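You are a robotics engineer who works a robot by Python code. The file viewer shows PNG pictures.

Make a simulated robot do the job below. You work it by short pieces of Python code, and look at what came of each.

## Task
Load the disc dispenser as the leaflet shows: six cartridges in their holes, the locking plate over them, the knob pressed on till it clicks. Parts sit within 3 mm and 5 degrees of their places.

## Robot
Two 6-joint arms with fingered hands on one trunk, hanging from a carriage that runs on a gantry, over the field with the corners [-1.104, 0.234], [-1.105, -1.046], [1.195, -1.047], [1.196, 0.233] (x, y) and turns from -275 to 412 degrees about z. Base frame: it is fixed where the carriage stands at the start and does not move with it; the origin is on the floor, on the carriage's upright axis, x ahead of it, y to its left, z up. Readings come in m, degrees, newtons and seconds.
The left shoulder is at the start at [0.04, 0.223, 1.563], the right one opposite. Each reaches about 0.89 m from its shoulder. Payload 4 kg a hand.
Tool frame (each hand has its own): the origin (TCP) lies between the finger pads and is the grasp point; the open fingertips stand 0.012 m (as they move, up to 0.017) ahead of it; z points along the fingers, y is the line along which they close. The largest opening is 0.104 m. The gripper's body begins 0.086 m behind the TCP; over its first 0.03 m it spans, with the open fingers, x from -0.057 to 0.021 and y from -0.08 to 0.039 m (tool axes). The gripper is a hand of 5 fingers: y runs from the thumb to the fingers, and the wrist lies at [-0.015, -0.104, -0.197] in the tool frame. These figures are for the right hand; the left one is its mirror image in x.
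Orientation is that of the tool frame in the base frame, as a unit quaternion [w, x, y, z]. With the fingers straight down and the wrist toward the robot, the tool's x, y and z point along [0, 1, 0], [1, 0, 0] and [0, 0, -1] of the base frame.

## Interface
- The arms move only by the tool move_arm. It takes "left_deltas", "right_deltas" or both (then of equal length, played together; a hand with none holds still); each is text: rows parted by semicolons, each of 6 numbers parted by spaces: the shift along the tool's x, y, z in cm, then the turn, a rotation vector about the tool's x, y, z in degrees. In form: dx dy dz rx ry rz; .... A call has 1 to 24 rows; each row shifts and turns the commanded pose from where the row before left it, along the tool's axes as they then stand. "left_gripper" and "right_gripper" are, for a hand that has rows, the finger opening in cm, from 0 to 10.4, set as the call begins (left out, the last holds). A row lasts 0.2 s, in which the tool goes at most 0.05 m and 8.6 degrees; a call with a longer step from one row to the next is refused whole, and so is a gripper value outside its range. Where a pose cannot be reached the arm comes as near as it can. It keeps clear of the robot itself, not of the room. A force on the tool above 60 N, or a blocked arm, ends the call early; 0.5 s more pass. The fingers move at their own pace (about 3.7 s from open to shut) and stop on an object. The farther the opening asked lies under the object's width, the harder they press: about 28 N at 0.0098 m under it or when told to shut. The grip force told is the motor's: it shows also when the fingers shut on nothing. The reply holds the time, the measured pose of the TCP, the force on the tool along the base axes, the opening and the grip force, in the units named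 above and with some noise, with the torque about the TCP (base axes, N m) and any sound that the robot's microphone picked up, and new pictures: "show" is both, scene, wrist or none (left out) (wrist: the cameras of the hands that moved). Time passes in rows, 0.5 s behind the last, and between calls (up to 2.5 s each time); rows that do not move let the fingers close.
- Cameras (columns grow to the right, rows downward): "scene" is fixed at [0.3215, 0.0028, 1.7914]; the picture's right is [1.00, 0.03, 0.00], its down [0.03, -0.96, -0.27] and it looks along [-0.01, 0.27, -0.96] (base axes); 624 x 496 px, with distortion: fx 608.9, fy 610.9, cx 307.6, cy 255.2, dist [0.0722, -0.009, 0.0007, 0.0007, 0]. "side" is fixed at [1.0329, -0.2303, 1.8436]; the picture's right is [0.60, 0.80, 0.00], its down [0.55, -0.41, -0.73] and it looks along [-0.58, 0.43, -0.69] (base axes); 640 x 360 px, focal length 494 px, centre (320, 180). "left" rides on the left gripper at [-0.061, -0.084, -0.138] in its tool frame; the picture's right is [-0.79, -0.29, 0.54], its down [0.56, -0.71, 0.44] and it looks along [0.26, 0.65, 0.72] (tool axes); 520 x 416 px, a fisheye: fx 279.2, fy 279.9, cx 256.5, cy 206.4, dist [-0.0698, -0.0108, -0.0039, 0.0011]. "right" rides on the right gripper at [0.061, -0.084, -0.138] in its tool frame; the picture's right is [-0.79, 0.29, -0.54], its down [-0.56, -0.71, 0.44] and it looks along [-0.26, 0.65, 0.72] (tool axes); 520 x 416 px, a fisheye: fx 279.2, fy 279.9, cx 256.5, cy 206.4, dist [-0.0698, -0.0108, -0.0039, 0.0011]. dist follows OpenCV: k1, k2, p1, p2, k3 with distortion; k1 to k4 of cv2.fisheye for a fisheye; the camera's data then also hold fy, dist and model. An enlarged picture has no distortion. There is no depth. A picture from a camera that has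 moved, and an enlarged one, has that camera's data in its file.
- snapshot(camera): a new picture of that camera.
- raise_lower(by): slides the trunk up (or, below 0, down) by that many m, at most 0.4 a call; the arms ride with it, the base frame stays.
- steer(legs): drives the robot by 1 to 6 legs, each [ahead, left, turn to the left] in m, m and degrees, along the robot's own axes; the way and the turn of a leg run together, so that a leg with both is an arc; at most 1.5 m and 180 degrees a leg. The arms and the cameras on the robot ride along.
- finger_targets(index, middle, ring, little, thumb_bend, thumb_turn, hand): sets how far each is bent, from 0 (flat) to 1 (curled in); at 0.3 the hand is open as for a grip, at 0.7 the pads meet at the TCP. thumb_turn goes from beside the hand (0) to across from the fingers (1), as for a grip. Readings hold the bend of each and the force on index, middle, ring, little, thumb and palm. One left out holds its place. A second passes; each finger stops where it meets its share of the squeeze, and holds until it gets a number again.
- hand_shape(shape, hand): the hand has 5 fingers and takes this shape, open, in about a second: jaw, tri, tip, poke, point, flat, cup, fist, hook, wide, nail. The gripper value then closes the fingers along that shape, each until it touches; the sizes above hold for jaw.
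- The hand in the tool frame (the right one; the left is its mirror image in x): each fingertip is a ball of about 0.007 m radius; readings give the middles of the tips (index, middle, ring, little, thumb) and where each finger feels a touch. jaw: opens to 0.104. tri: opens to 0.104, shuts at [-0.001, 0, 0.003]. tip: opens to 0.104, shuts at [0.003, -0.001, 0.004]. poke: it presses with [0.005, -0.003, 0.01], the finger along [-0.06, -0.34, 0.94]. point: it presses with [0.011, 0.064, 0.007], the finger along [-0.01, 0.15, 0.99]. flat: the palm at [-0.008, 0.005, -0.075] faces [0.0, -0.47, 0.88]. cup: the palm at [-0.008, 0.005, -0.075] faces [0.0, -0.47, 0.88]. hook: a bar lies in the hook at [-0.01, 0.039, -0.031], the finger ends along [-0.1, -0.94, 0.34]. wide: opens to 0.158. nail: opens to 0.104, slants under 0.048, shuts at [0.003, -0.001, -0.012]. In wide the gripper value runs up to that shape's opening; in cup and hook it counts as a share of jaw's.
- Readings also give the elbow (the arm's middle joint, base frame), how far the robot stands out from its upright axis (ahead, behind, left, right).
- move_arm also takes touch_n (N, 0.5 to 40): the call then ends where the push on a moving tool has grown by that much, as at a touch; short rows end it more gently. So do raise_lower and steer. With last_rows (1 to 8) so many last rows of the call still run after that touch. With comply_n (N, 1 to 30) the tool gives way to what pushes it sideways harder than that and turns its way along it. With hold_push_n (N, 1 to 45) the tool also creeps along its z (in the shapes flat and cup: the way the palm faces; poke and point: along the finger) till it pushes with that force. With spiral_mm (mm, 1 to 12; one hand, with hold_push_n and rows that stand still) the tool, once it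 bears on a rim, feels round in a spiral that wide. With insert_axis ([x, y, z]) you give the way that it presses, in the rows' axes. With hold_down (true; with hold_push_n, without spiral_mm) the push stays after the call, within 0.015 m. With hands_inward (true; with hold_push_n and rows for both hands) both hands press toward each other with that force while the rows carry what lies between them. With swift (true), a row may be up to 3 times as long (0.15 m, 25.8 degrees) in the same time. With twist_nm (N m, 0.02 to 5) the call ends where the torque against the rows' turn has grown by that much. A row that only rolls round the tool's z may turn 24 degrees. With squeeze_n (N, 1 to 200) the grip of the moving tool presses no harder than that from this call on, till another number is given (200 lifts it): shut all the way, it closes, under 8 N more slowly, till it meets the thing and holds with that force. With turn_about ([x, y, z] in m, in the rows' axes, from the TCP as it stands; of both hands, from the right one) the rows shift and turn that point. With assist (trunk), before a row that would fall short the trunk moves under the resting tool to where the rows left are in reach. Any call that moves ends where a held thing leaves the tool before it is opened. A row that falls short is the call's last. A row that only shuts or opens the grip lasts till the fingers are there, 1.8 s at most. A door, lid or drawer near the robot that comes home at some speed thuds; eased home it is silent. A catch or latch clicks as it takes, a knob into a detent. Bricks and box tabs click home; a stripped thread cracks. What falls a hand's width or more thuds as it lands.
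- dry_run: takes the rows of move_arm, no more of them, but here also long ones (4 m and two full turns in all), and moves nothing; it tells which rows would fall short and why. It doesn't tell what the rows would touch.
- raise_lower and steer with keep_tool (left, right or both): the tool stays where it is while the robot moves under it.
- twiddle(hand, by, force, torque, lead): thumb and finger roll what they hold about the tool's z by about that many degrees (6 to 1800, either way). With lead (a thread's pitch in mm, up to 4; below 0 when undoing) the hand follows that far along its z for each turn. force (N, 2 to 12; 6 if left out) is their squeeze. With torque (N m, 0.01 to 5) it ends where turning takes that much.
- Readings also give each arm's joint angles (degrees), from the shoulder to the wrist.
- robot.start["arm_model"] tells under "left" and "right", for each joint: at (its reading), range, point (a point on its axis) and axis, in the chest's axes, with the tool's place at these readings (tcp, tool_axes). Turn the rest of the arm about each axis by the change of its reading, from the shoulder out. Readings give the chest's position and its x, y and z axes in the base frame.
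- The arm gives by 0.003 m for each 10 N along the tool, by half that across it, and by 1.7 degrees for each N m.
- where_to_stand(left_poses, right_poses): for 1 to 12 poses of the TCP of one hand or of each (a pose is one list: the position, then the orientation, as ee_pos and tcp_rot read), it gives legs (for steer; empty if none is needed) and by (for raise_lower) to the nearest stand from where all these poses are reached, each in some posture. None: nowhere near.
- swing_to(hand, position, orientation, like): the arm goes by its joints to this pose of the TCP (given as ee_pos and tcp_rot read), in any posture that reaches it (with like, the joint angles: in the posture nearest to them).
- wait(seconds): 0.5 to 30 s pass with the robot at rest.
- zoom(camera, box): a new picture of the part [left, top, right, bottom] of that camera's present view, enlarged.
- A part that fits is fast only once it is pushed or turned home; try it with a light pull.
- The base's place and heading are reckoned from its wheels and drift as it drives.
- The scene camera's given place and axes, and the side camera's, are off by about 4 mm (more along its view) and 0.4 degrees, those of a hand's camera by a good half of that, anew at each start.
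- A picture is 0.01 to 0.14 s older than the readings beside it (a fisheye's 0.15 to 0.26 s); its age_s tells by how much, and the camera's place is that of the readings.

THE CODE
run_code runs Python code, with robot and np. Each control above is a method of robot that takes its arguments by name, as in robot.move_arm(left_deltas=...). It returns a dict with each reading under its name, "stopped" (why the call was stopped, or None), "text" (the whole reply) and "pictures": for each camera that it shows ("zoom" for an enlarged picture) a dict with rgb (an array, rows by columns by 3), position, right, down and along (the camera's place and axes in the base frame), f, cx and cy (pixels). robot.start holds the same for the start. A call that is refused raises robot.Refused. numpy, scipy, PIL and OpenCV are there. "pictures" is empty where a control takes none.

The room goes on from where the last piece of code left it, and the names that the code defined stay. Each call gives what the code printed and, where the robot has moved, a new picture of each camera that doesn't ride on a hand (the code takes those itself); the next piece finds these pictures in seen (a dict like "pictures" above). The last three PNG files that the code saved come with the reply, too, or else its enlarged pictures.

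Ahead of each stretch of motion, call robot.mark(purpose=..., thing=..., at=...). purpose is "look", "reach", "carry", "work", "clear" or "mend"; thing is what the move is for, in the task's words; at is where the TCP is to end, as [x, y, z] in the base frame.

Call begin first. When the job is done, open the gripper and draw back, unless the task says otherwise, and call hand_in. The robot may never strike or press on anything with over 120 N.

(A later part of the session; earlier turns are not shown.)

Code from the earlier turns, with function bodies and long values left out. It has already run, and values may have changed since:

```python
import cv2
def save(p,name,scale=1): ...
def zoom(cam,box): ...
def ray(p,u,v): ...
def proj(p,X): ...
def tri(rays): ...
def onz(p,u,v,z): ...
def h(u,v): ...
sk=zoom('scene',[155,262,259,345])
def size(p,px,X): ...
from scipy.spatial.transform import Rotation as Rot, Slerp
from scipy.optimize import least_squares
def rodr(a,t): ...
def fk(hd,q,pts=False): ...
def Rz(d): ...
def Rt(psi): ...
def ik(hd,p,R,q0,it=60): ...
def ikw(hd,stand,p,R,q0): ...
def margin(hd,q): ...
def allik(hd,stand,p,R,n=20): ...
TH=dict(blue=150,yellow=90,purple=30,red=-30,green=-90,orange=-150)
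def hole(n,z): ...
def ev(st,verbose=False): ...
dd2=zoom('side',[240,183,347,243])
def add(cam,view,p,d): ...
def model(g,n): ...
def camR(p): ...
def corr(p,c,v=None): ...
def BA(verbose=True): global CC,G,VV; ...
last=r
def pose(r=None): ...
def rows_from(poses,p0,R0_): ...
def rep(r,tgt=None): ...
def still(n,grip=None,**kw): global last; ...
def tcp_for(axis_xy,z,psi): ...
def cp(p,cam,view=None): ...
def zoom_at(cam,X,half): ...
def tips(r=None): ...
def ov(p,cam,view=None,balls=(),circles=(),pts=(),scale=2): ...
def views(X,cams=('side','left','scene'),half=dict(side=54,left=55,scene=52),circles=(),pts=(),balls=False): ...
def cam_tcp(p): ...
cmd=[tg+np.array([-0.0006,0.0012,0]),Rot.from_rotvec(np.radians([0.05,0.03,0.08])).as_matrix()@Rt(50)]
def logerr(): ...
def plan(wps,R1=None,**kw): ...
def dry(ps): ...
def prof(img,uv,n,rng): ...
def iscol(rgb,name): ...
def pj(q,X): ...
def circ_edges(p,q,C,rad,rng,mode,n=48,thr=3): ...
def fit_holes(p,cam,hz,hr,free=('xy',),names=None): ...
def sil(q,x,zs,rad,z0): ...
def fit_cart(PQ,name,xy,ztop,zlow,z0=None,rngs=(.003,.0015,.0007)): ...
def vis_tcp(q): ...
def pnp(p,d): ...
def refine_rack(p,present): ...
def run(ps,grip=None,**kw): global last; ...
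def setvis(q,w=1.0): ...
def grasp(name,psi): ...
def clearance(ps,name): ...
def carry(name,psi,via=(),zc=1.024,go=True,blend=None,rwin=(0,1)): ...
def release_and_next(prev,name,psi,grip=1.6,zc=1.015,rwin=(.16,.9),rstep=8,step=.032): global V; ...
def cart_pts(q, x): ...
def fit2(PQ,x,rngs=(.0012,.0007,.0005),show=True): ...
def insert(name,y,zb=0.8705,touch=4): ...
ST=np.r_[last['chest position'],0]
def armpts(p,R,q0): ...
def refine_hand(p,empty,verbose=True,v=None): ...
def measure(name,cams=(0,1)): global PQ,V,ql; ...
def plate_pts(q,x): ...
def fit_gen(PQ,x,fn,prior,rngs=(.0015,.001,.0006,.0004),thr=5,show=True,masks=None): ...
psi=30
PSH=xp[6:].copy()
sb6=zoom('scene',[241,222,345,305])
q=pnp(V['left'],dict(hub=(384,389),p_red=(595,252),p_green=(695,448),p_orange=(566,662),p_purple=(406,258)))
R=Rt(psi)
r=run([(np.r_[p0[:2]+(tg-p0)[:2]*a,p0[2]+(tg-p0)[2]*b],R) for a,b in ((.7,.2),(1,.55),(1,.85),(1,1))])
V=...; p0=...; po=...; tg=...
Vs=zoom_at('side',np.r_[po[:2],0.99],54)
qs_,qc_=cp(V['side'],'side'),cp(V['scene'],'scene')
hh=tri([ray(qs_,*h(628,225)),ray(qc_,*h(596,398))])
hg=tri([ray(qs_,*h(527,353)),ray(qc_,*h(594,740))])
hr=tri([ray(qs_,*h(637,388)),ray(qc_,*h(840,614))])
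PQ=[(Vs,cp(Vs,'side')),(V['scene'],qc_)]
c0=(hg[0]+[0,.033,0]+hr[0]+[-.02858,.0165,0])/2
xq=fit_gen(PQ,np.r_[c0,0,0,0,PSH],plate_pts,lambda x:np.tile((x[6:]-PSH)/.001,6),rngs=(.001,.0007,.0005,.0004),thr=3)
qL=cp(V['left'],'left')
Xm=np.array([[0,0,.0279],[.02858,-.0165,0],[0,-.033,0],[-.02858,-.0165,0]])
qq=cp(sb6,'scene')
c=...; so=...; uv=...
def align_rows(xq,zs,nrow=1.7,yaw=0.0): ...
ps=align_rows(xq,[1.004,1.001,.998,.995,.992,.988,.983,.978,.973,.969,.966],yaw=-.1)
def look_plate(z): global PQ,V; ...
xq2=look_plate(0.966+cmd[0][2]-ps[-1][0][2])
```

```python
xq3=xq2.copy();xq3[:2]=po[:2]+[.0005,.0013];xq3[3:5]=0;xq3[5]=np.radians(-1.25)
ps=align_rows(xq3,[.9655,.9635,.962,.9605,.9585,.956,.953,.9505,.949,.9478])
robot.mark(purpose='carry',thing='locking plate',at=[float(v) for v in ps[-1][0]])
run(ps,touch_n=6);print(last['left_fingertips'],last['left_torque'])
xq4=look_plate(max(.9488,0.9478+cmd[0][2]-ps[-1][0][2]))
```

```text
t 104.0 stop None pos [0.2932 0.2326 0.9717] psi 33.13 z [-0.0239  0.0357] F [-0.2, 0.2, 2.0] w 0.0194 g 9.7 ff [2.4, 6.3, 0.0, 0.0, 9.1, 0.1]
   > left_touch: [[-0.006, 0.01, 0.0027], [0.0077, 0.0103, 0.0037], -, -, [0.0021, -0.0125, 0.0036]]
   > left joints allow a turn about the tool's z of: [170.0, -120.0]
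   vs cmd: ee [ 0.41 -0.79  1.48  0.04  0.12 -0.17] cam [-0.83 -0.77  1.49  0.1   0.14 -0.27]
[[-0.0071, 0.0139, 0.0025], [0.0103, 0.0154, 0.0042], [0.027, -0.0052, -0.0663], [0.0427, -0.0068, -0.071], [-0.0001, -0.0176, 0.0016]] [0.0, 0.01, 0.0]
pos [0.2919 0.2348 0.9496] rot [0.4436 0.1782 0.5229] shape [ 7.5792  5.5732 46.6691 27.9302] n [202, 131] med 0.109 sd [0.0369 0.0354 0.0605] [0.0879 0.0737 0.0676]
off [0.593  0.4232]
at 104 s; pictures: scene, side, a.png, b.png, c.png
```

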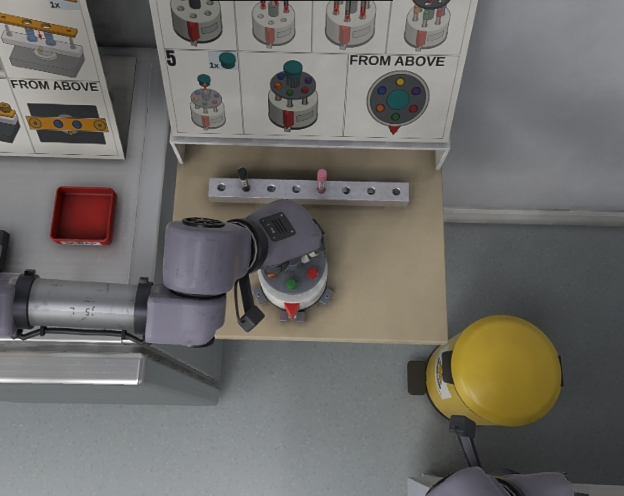

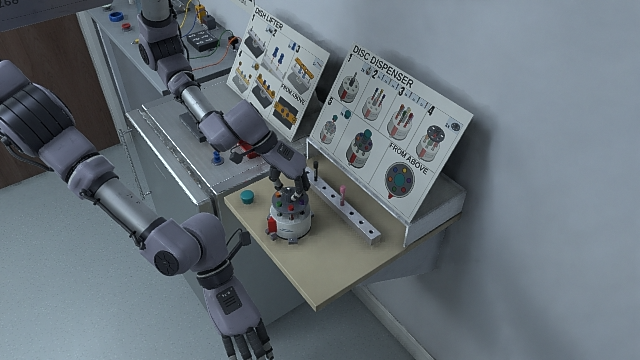

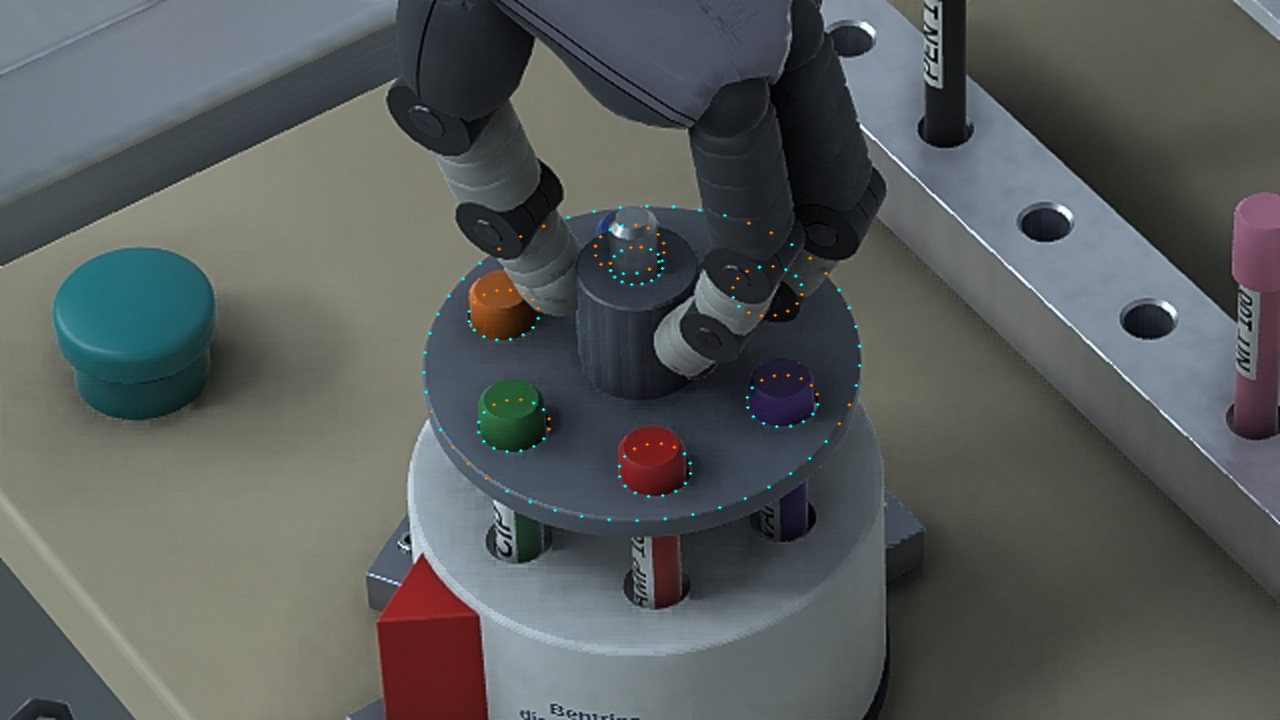

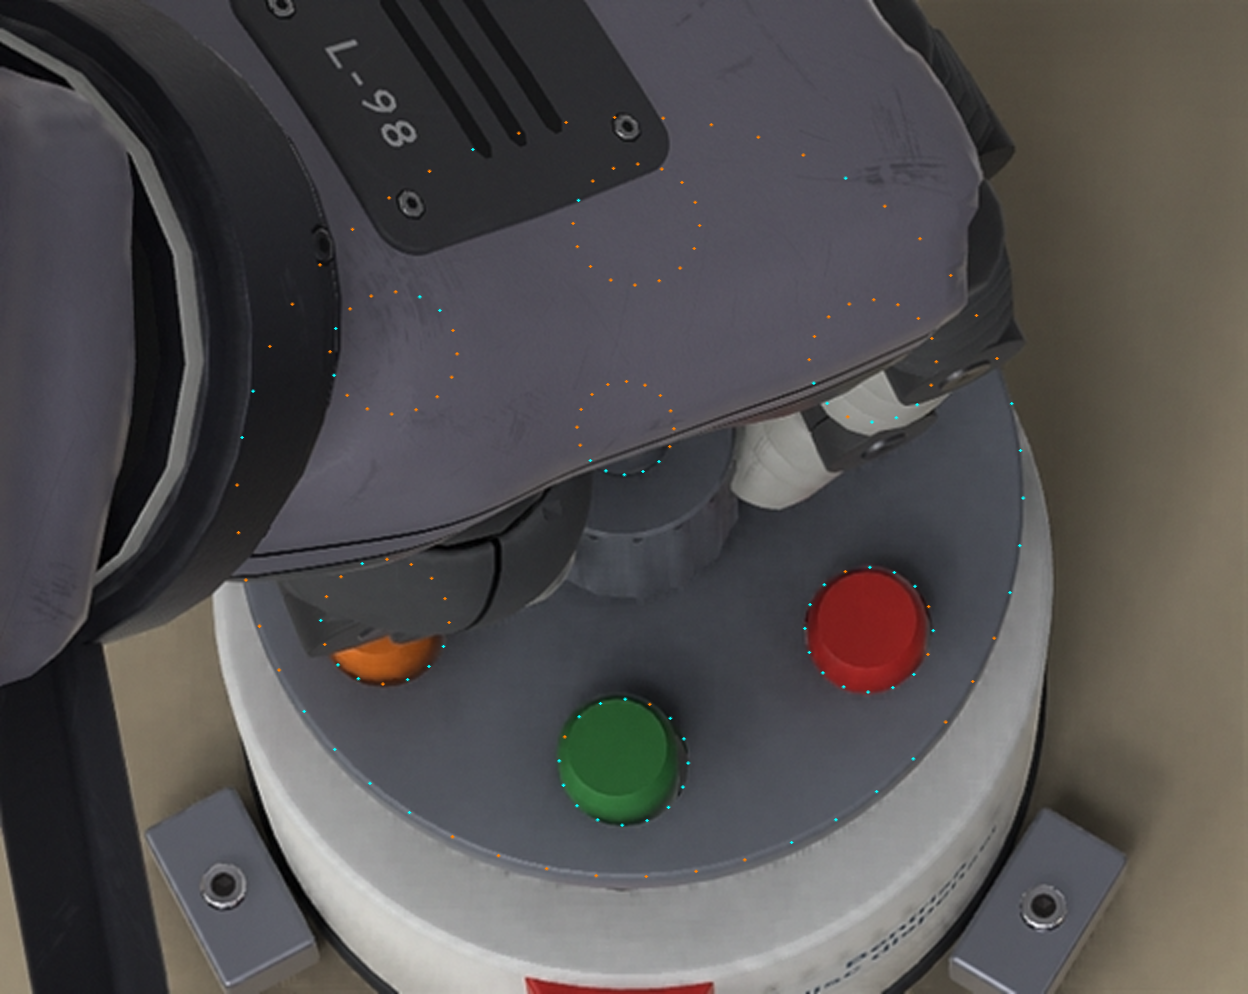

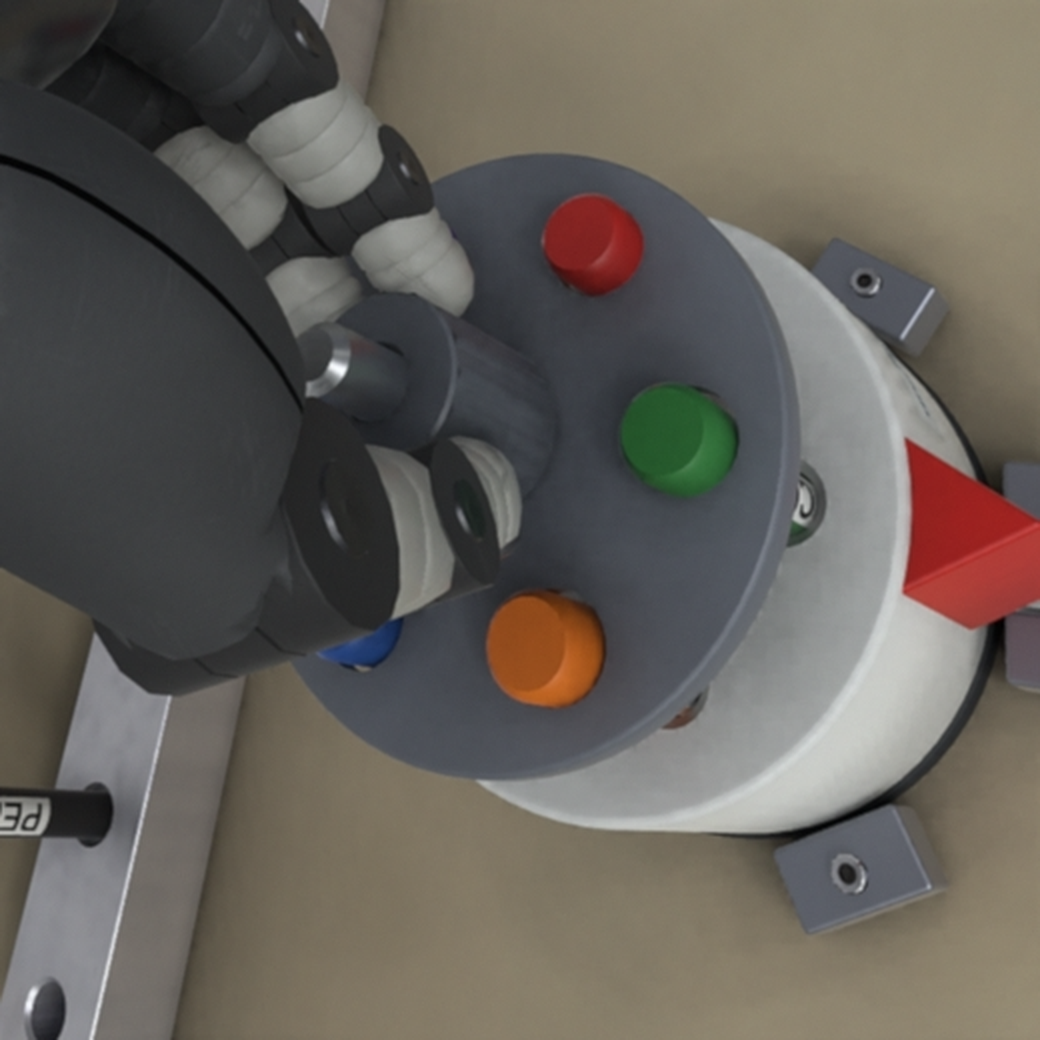

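```python
robot.mark(purpose='clear',thing='locking plate',at=[float(v) for v in cmd[0]+[0,0,.04]])
still(1,grip=3.0)
psi=33;c=model(G,'knob');p0=cmd[0].copy()
ps=[(p0+[0,0,.008],cmd[1])]
ps+=plan([np.r_[p0[:2],1.03],tcp_for(c,0.995,psi),tcp_for(c,0.896,psi)],Rt(psi),start=ps[-1],blend=[.022,.07],step=.03)
d=dry(ps+[(tcp_for(c,0.873,psi),Rt(psi))]);print(len(ps),d.split('\n')[0]);print(np.array([p for p,R in ps]))
q_=last['left_joint angles']
for p,R in ps[::3]+[(tcp_for(c,0.873,psi),Rt(psi))]:
    q_,e=ikw('left',ST,p,R,q_);print(np.round(q_),round(e,4))
if last['left_width']>.025 and max(last['left_finger forces'])<.8 and d.startswith('every row'):
    robot.mark(purpose='reach',thing='knob',at=[float(v) for v in tcp_for(c,0.8735,psi)])
    run(ps,grip=4.6)
    V=views(c,cams=('side','left'),half=dict(side=54,left=100,scene=52),circles=[(c-[0,0,.0047],.019),(np.r_[c[:2],G['Tz']],.016)])
    sb=zoom('side',[240,178,347,238]);save(sb,'c.png',2)
```

```text
t 105.5 stop None pos [0.2931 0.232  0.9709] psi 33.13 z [-0.0239  0.0357] F [-0.1, -0.5, -0.7] w 0.0319 g 0.1 ff [0.1, 0.0, 0.1, 0.0, 0.0, 0.0]
   > left_mean force: [-0.23, 0.03, 0.97]
   > right_mean force: [-0.17, -0.17, -0.01]
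   > left joints allow a turn about the tool's z of: [170.0, -120.0]
13 every row is in reach
[[0.2928 0.2334 0.9782]
 [0.2928 0.2334 0.9878]
 [0.2928 0.2334 1.0084]
 [0.2776 0.2286 1.026 ]
 [0.2519 0.2206 1.0204]
 [0.2264 0.2126 1.0144]
 [0.2009 0.2046 1.008 ]
 [0.177  0.1972 0.9969]
 [0.158  0.1912 0.9782]
 [0.1472 0.1879 0.9534]
 [0.1439 0.1868 0.9262]
 [0.1439 0.1868 0.9056]
 [0.1439 0.1868 0.896 ]]
[-21.   0.   0. 101. -27. -52.  44.] 0.0001
[-24.  -1.   0. 113. -25. -59.  39.] 0.0
[-37.  -6.   0. 116. -30. -49.  42.] 0.0
[-43.  -7.   0. 105. -40. -34.  55.] 0.0
[-39.  -4.   0.  90. -51. -26.  72.] 0.0
[-37.  -2.   0.  83. -58. -24.  81.] 0.0001
t 108.6 stop None pos [0.1429 0.1868 0.8954] psi 32.67 z [0.0027 0.0008] F [0.6, -0.1, -0.4] w 0.0458 g 0.1 ff [0.0, 0.1, 0.1, 0.1, 0.1, 0.0]
   > left joints allow a turn about the tool's z of: [10.0, -30.0]
   vs cmd: ee [-0.98 -0.02 -0.6   0.05 -0.16 -0.33] cam [-2.23  0.86  0.2  -0.14 -0.08 -0.35]
at 109 s; pictures: scene, side, a.png, b.png, c.png
```

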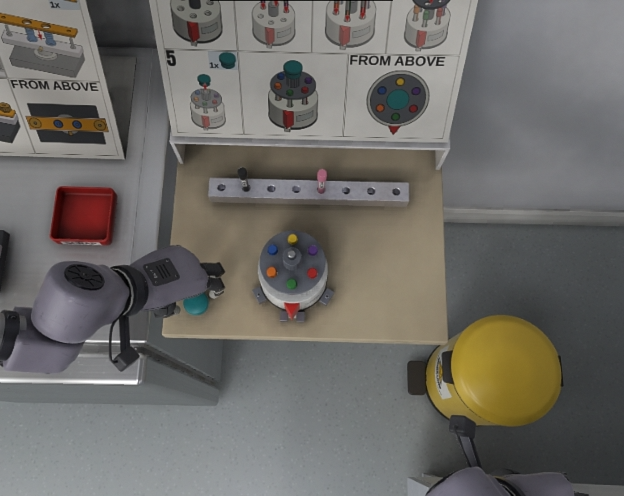

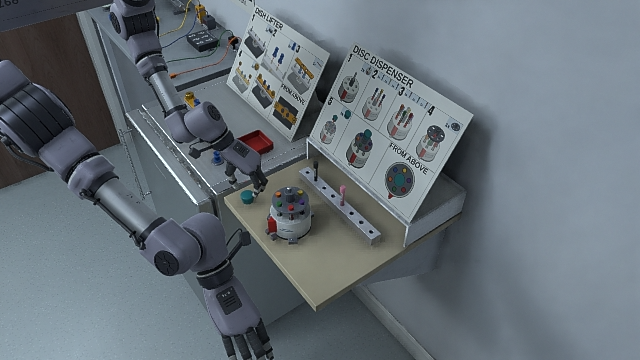

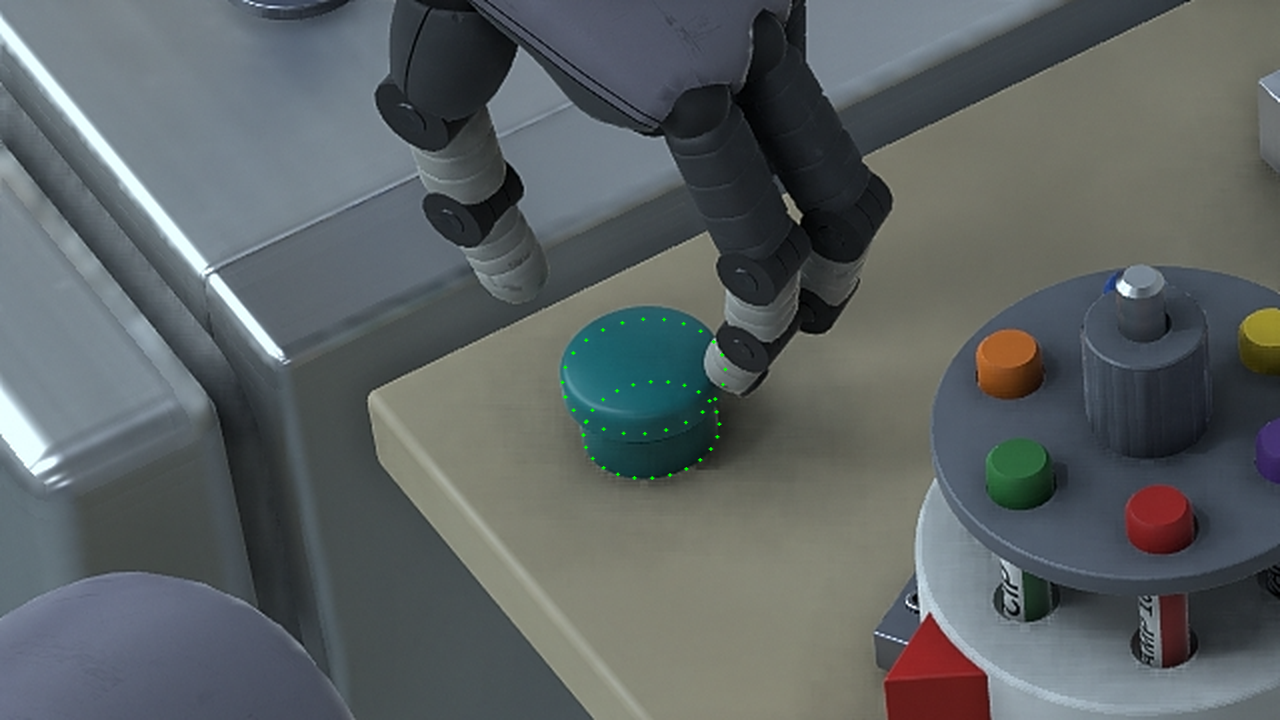

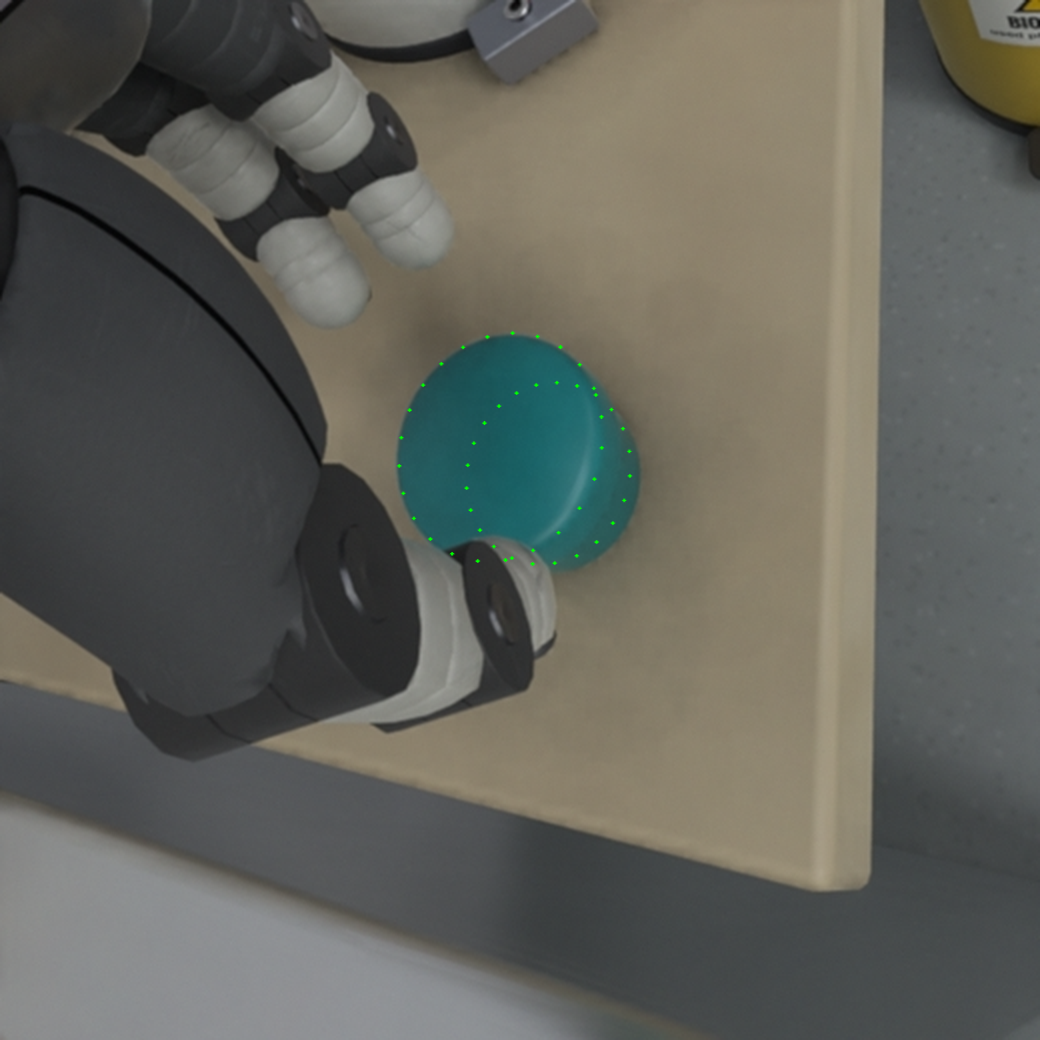

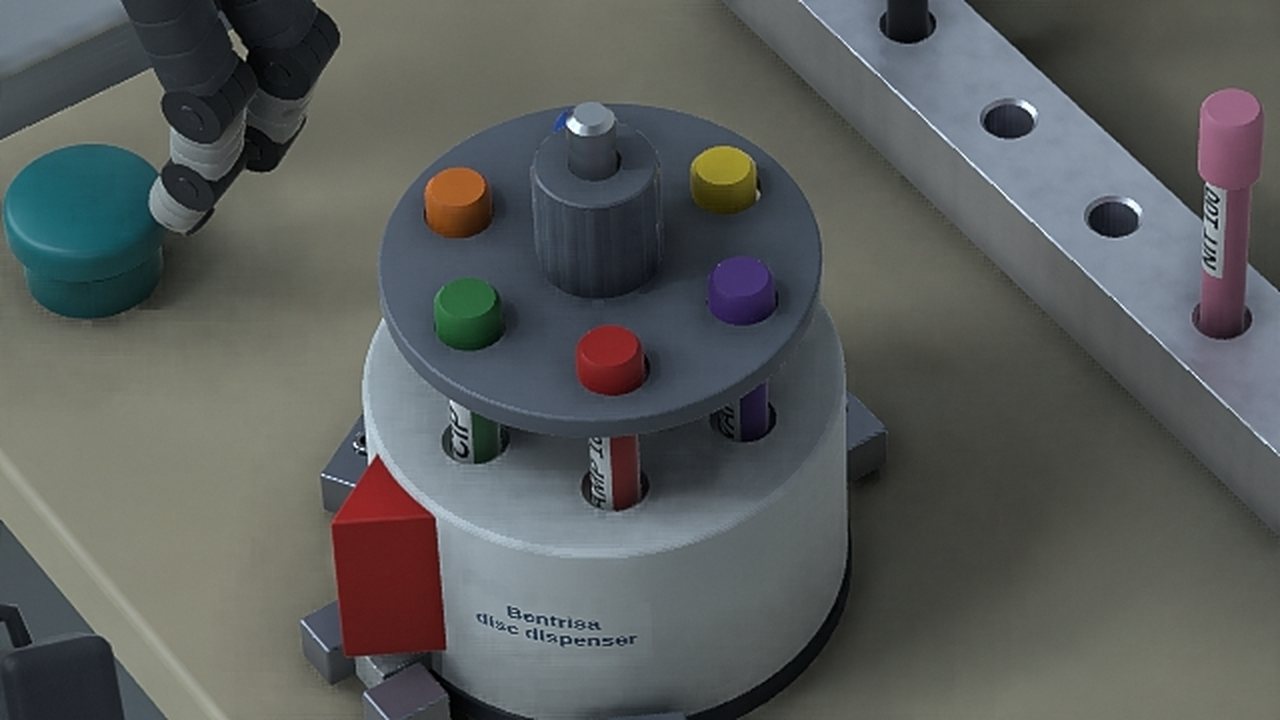

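```python
def knob_pts(q,x):
    R=Rot.from_rotvec([x[3],x[4],0]).as_matrix();Rh,Rn,zt,zl,rr=x[6:11];X=[];Tn=[]
    v=R.T@(q['position']-x[:3]);t0=np.arctan2(v[1],v[0])
    def rim(Rc,zc,r_,a0,a1,n):
        t=t0+np.radians(np.linspace(a0,a1,n));er=np.c_[np.cos(t),np.sin(t),0*t];C=Rc*er+[0,0,zc];w=v-C
        ph=np.arctan2(-(w*er).sum(1),w[:,2]);X.append(C+r_*(np.cos(ph)[:,None]*er+np.sin(ph)[:,None]*[0,0,1]));Tn.append(np.c_[-np.sin(t),np.cos(t),0*t])
    rim(Rh-rr,zt-rr,rr,90,270,60);rim(Rh-.001,zl+.001,.001,-90,90,50);rim(Rn-.0007,.0007,.0007,-75,75,50)
    return np.concatenate(X)@R.T+x[:3],np.concatenate(Tn)@R.T
KSH=np.array([.019,.016,.024,.0145,.003])
pr=lambda x:np.r_[np.tile(np.r_[(x[2]-G['Tz'])/.002,x[3:6]/.005],20),(x[6:]-KSH)/.02]
xk=fit_gen([(dd2,cp(dd2,'side')),(sk,cp(sk,'scene'))],np.r_[c[:2],G['Tz'],0,0,0,KSH],knob_pts,pr,thr=3)
KSH=xk[6:].copy()
qL=cp(V['left'],'left')
pr2=lambda x:np.r_[np.tile(np.r_[(x[2]-G['Tz'])/.02,x[3:6]/.005,(x[6:]-KSH)/.0003],20)]
xh=fit_gen([(V['left'],qL)],xk,knob_pts,pr2,thr=3,rngs=(.003,.002,.001,.0006),show=False)
print('hand offset est',(xk[:3]-xh[:3])*1000)
im=cv2.resize(V['left']['rgb'],None,fx=2,fy=2)
for u,v in (pj(qL,knob_pts(qL,xh)[0][::2])+.5)*2-.5: cv2.circle(im,(int(u*8),int(v*8)),8,(255,255,0),-1,cv2.LINE_AA,3)
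save(im,'c.png');print(last['left_fingertips'])
```

```text
pos [0.1443 0.1878 0.8518] rot [0.0007 0.0001 0.    ] shape [18.8272 16.2031 24.3243 14.749   2.7413] n [145, 130] med 0.064 sd [0.0556 0.0431 0.0766] [0.0096 0.0096 0.0096]
pos [0.1433 0.1868 0.85  ] rot [ 0.0013 -0.0002  0.    ] shape [18.8314 16.1975 24.3243 14.7466  2.7415] n [140] med 0.014 sd [0.047  0.0905 0.1533] [0.0096 0.0096 0.0096]
hand offset est [0.9534 0.9839 1.7621]
[[-0.0078, 0.0301, 0.0045], [0.0098, 0.0293, 0.0046], [0.0263, -0.0069, -0.0557], [0.0419, -0.0096, -0.0623], [0.0006, -0.03, 0.0028]]
at 109 s; pictures: a.png, b.png, c.png
```

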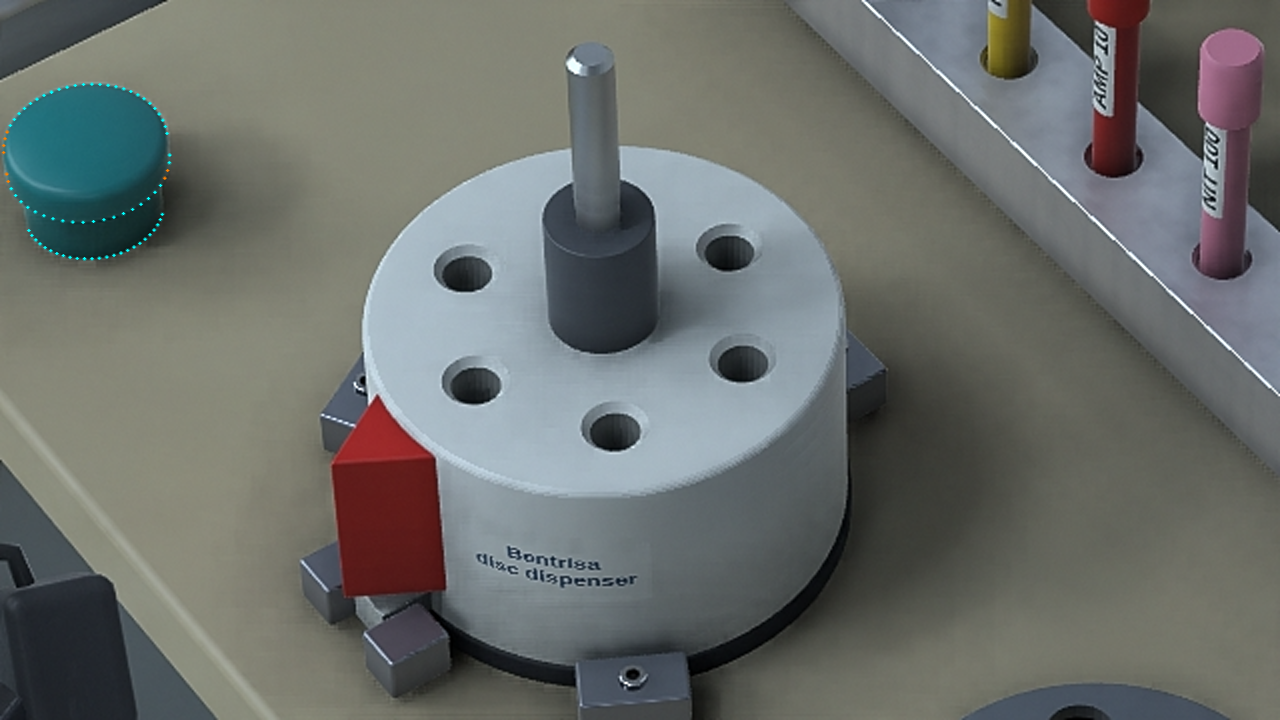

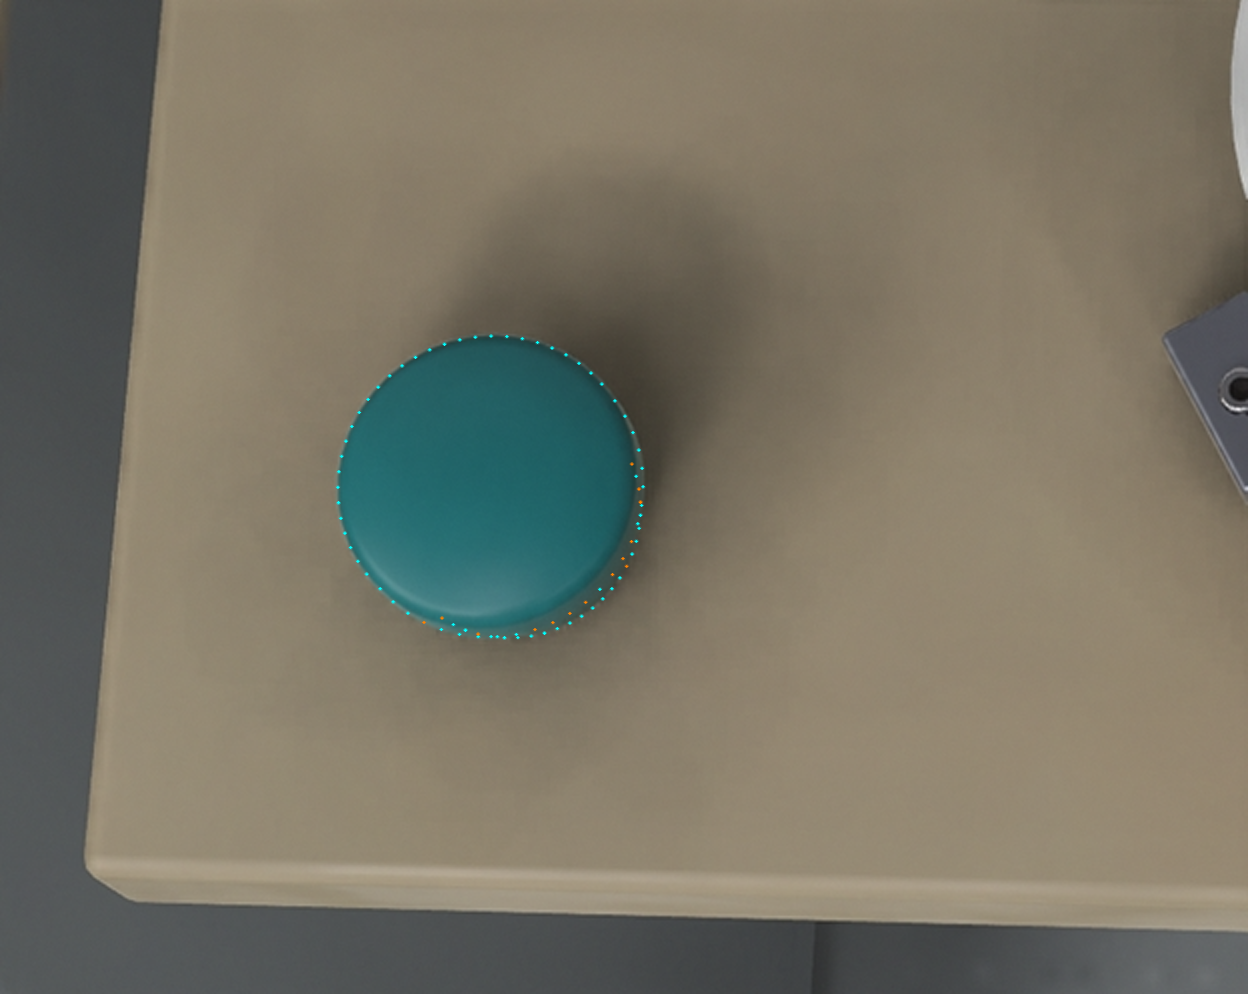

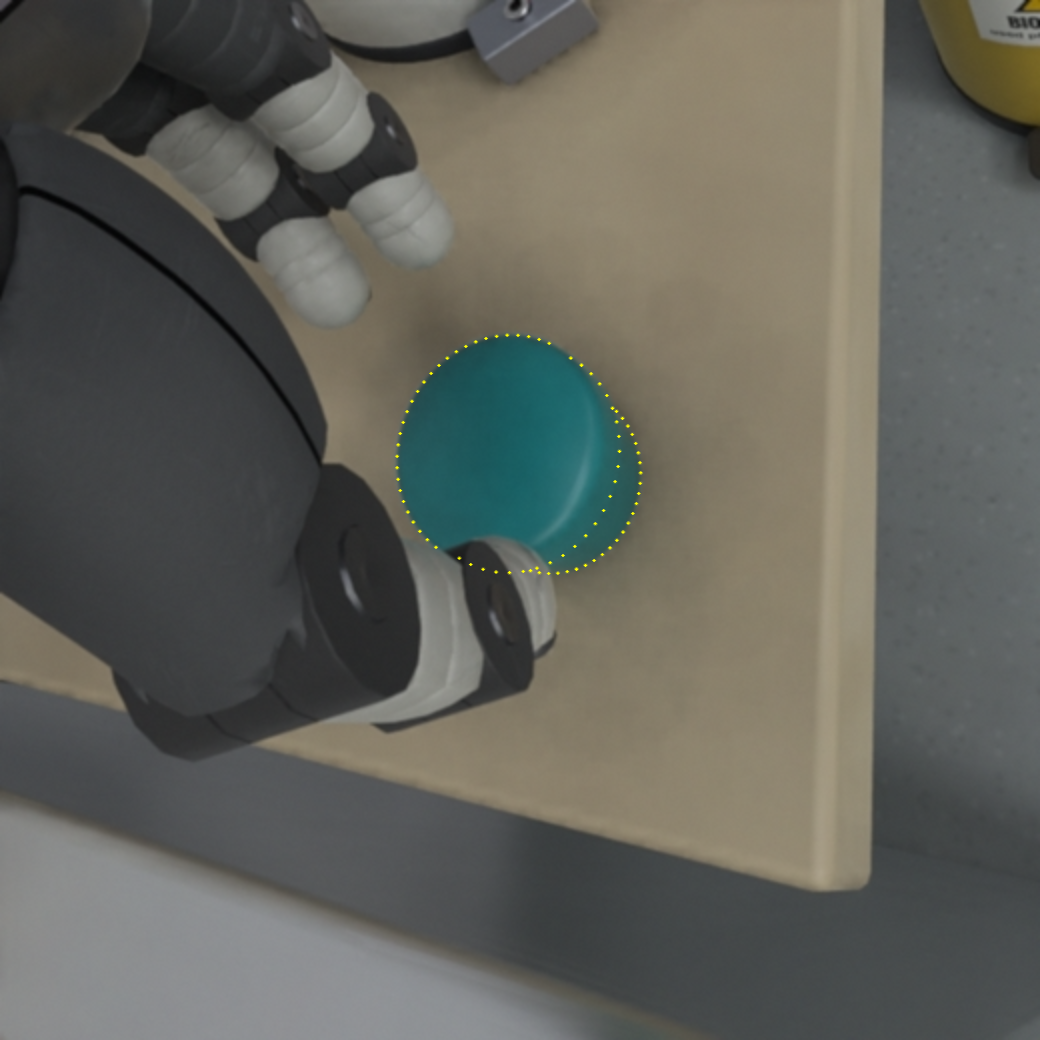

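```python
los=xk[:3]+[0,0,.018]-qL['position'];los/=np.linalg.norm(los)
dv=xk[:3]-xh[:3];dv=dv-los*(0.0008/los[2]);print(dv*1000)
q=dict(qL);q['position']=qL['position']+dv;setvis(q)
OFF=np.array([0.0008,0.0005,0])
tg=tcp_for(xk[:3],0.8740,psi);R=Rt(psi);p0=cmd[0].copy()
robot.mark(purpose='reach',thing='knob',at=[float(v) for v in tg])
r=run([(np.r_[p0[:2]+(tg-p0)[:2]*a,p0[2]+(tg-p0)[2]*b],R) for a,b in ((.7,.2),(1,.55),(1,.85),(1,1))])
if not r['stopped'] and max(r['left_finger forces'])<.8:
    still(1,grip=0,squeeze_n=20);print(last['left_fingertips'])
V=views(xk[:3]+[0,0,.015],half=dict(side=54,left=70,scene=52),circles=[(xk[:3]+[0,0,.0187],.019),(xk[:3],.016)])
```

```text
[1.1525 1.46   0.9621]
vis-cmd [-0.2902  1.7441  0.9722] [-0.1437 -0.0799 -0.3534] vis-ee [0.686  1.7628 1.5722]
t 109.9 stop None pos [0.1429 0.1843 0.8734] psi 33.28 z [0. 0.] F [0.3, -0.7, 0.0] w 0.0458 g 0.1 ff [0.0, 0.1, 0.0, 0.0, 0.1, 0.0]
   > left joints allow a turn about the tool's z of: [10.0, -40.0]
   vs cmd: ee [-1.4  -2.57 -0.6   0.    0.    0.28] cam [-0.46 -1.59 -1.1  -0.2  -0.05  0.22]
t 111.8 stop None pos [0.1431 0.1843 0.8735] psi 33.13 z [-0.001  -0.0018] F [0.9, -0.7, 0.3] w 0.0289 g 14.2 ff [6.7, 5.2, 0.0, 0.0, 11.8, 0.1]
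   > left_mean force: [0.1, 0.0, -0.21]
   > left_touch: [[-0.0054, 0.0132, 0.0044], [0.0098, 0.0164, 0.0038], -, -, [0.0019, -0.0198, 0.0047]]
   > right_mean force: [-0.07, -0.01, -0.09]
   > left joints allow a turn about the tool's z of: [10.0, -40.0]
[[-0.0074, 0.0186, 0.0039], [0.0101, 0.0213, 0.0033], [0.0257, -0.0071, -0.061], [0.0424, -0.0093, -0.0673], [0.0014, -0.025, 0.0022]]
at 112 s; pictures: scene, side, a.png, b.png, c.png
```

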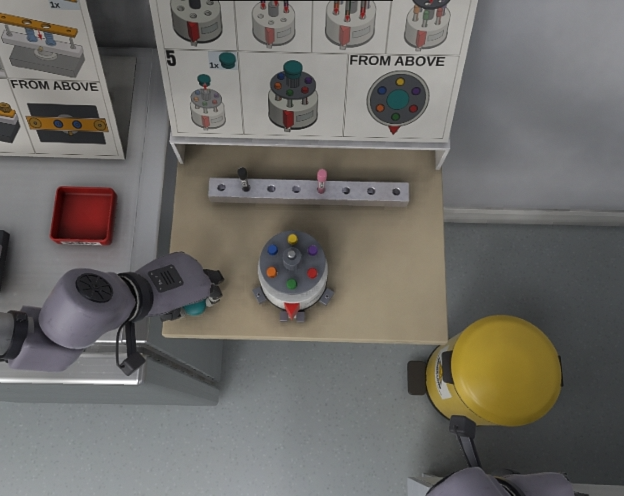

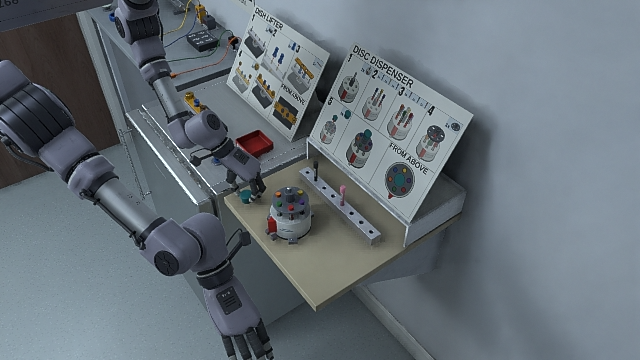

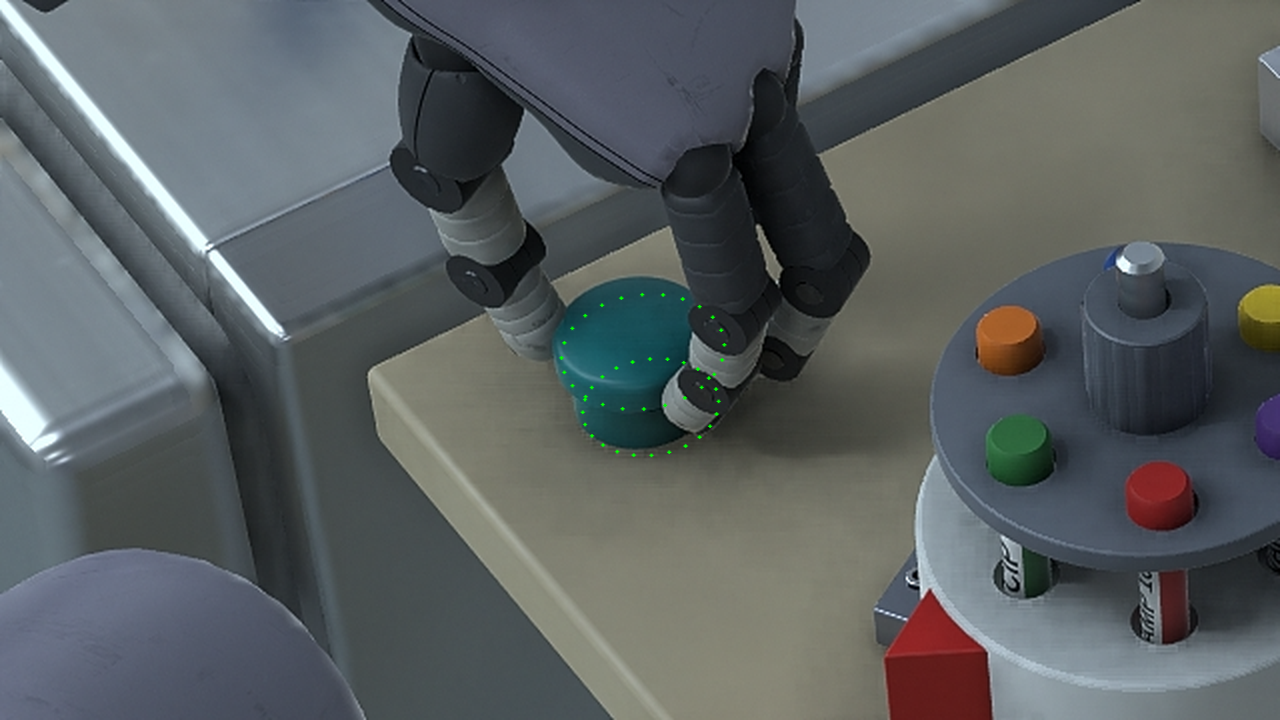

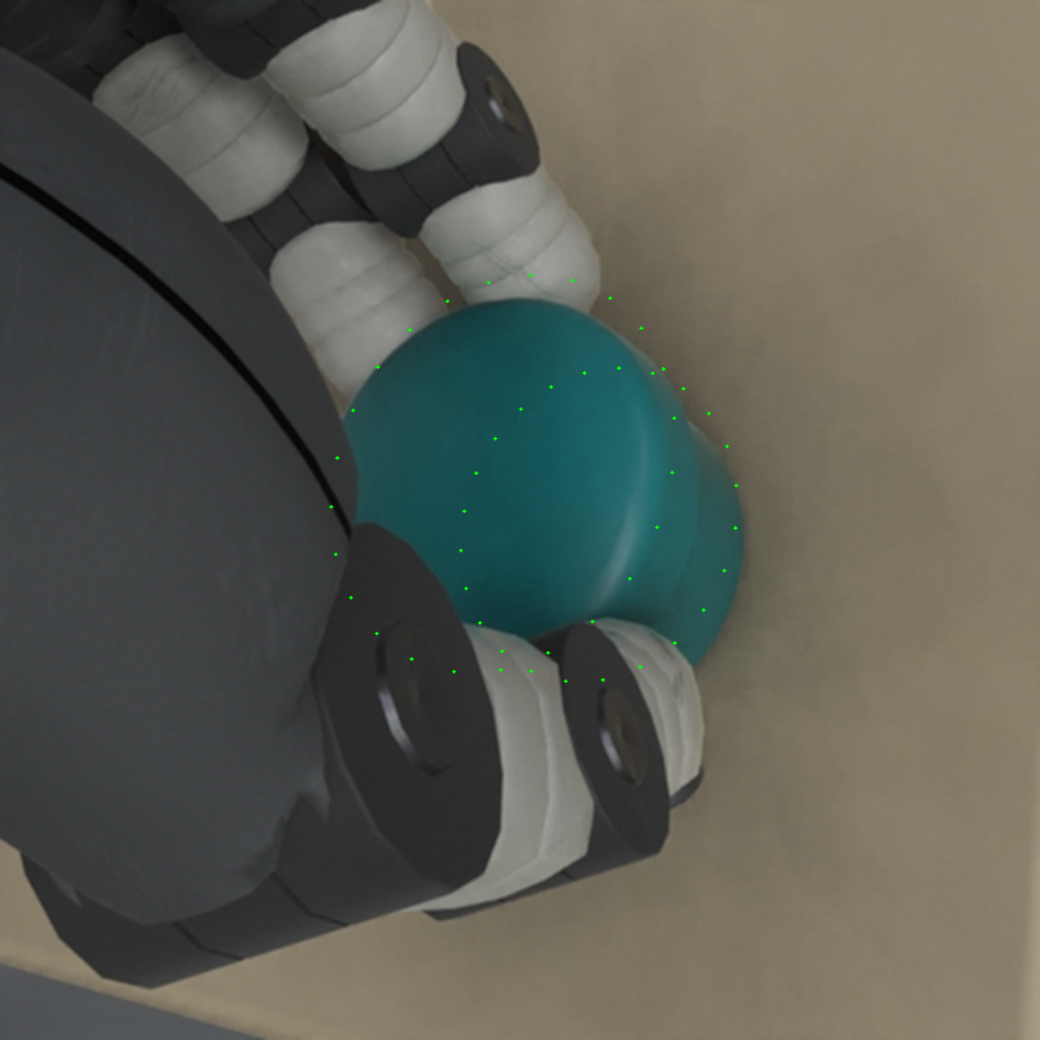

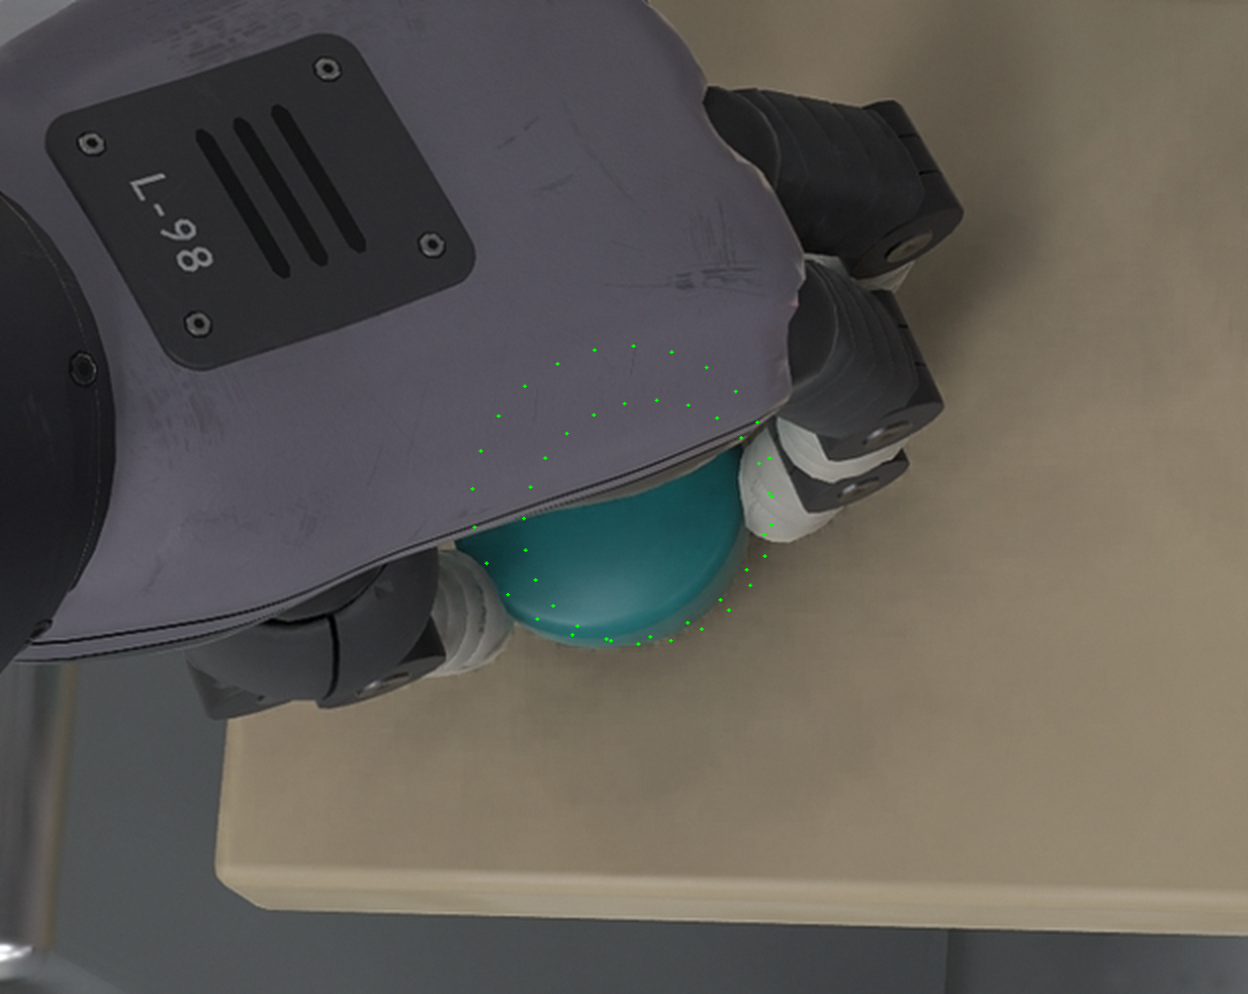

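```python
OFF=np.array([0.0018,-0.0015,0])
tg=tcp_for(po,1.0215,psi);p0=cmd[0].copy();R=Rt(psi)
robot.mark(purpose='carry',thing='knob',at=[float(v) for v in tcp_for(po,1.005,psi)])
ps=[(p0+[0,0,.005],R)];ps+=plan([np.r_[p0[:2],1.038],np.r_[tg[:2],1.035],tg],R,start=ps[-1],blend=[.085,.012],step=.03)
d=dry(ps);print(len(ps),d.split('\n')[0])
if d.startswith('every row'): run(ps);print(last['left_fingertips'])
pr3=lambda x:np.r_[np.tile(np.r_[x[5]/.005,(x[6:]-KSH)/.0003],20),x[3:5]/1.]
def look_knob(z,x0=None):
    global PQ,V
    X=np.r_[po[:2],z];V=dict(side=zoom_at('side',X,54),scene=zoom_at('scene',X,52),left=zoom_at('left',X-[0,0,.01],85))
    PQ=[(V['side'],cp(V['side'],'side')),(V['scene'],cp(V['scene'],'scene'))]
    x=fit_gen(PQ,np.r_[X,0,0,0,KSH] if x0 is None else x0,knob_pts,pr3,rngs=(.003,.002,.0012,.0007,.0005,.0004),thr=3)
    print('off',(x[:2]-po[:2])*1000)
    qL=cp(V['left'],'left')
    xh=fit_gen([(V['left'],qL)],x,knob_pts,pr3,thr=3,rngs=(.003,.002,.001,.0006),show=False)
    im=cv2.resize(V['left']['rgb'],None,fx=2,fy=2)
    for u,v in (pj(qL,knob_pts(qL,xh)[0][::2])+.5)*2-.5: cv2.circle(im,(int(u*8),int(v*8)),8,(255,255,0),-1,cv2.LINE_AA,3)
    save(im,'c.png');return x
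xk2=look_knob(0.9995)
```

```text
13 every row is in reach
t 113.6 stop None pos [0.149  0.1833 0.9862] psi 33.13 z [-0.001  -0.0018] F [-0.6, 0.0, 1.1] w 0.0287 g 14.3 ff [6.8, 5.3, 0.0, 0.0, 11.9, 0.0]
   > left_touch: [[-0.0053, 0.0136, 0.0045], [0.0087, 0.0169, 0.004], -, -, [0.0002, -0.0204, 0.0041]]
   > left hand out of reach, approached as far as the arm can: row 6 (row 6: the arm would meet the robot's body; short by 0.011 m and 0.0 degrees)
   > left joints allow a turn about the tool's z of: [170.0, 0.0]
   vs cmd: ee [-144.51  -50.37  -35.3    -0.1     0.05    0.13] cam [-145.76  -49.39  -33.7    -0.1    -0.06    0.1 ]
[[-0.0074, 0.0186, 0.0039], [0.0101, 0.0213, 0.0033], [0.0266, -0.0041, -0.066], [0.0425, -0.0075, -0.0709], [-0.0002, -0.0244, 0.0027]]
pos [0.2922 0.2327 0.9972] rot [-1.887  -2.5092 -0.    ] shape [18.8296 16.2028 24.3247 14.7486  2.7411] n [28, 46] med 0.001 sd [0.1417 0.0904 0.1773] [0.4907 0.469  0.0096]
off [ 0.9361 -1.6425]
pos [0.2813 0.224  1.0035] rot [2.2924 9.1884 0.    ] shape [18.8272 16.2031 24.3244 14.7488  2.7413] n [35] med 0.000 sd [1.2171 1.3421 0.8366] [0.5962 0.3933 0.0096]
at 114 s; pictures: scene, side, a.png, b.png, c.png
```

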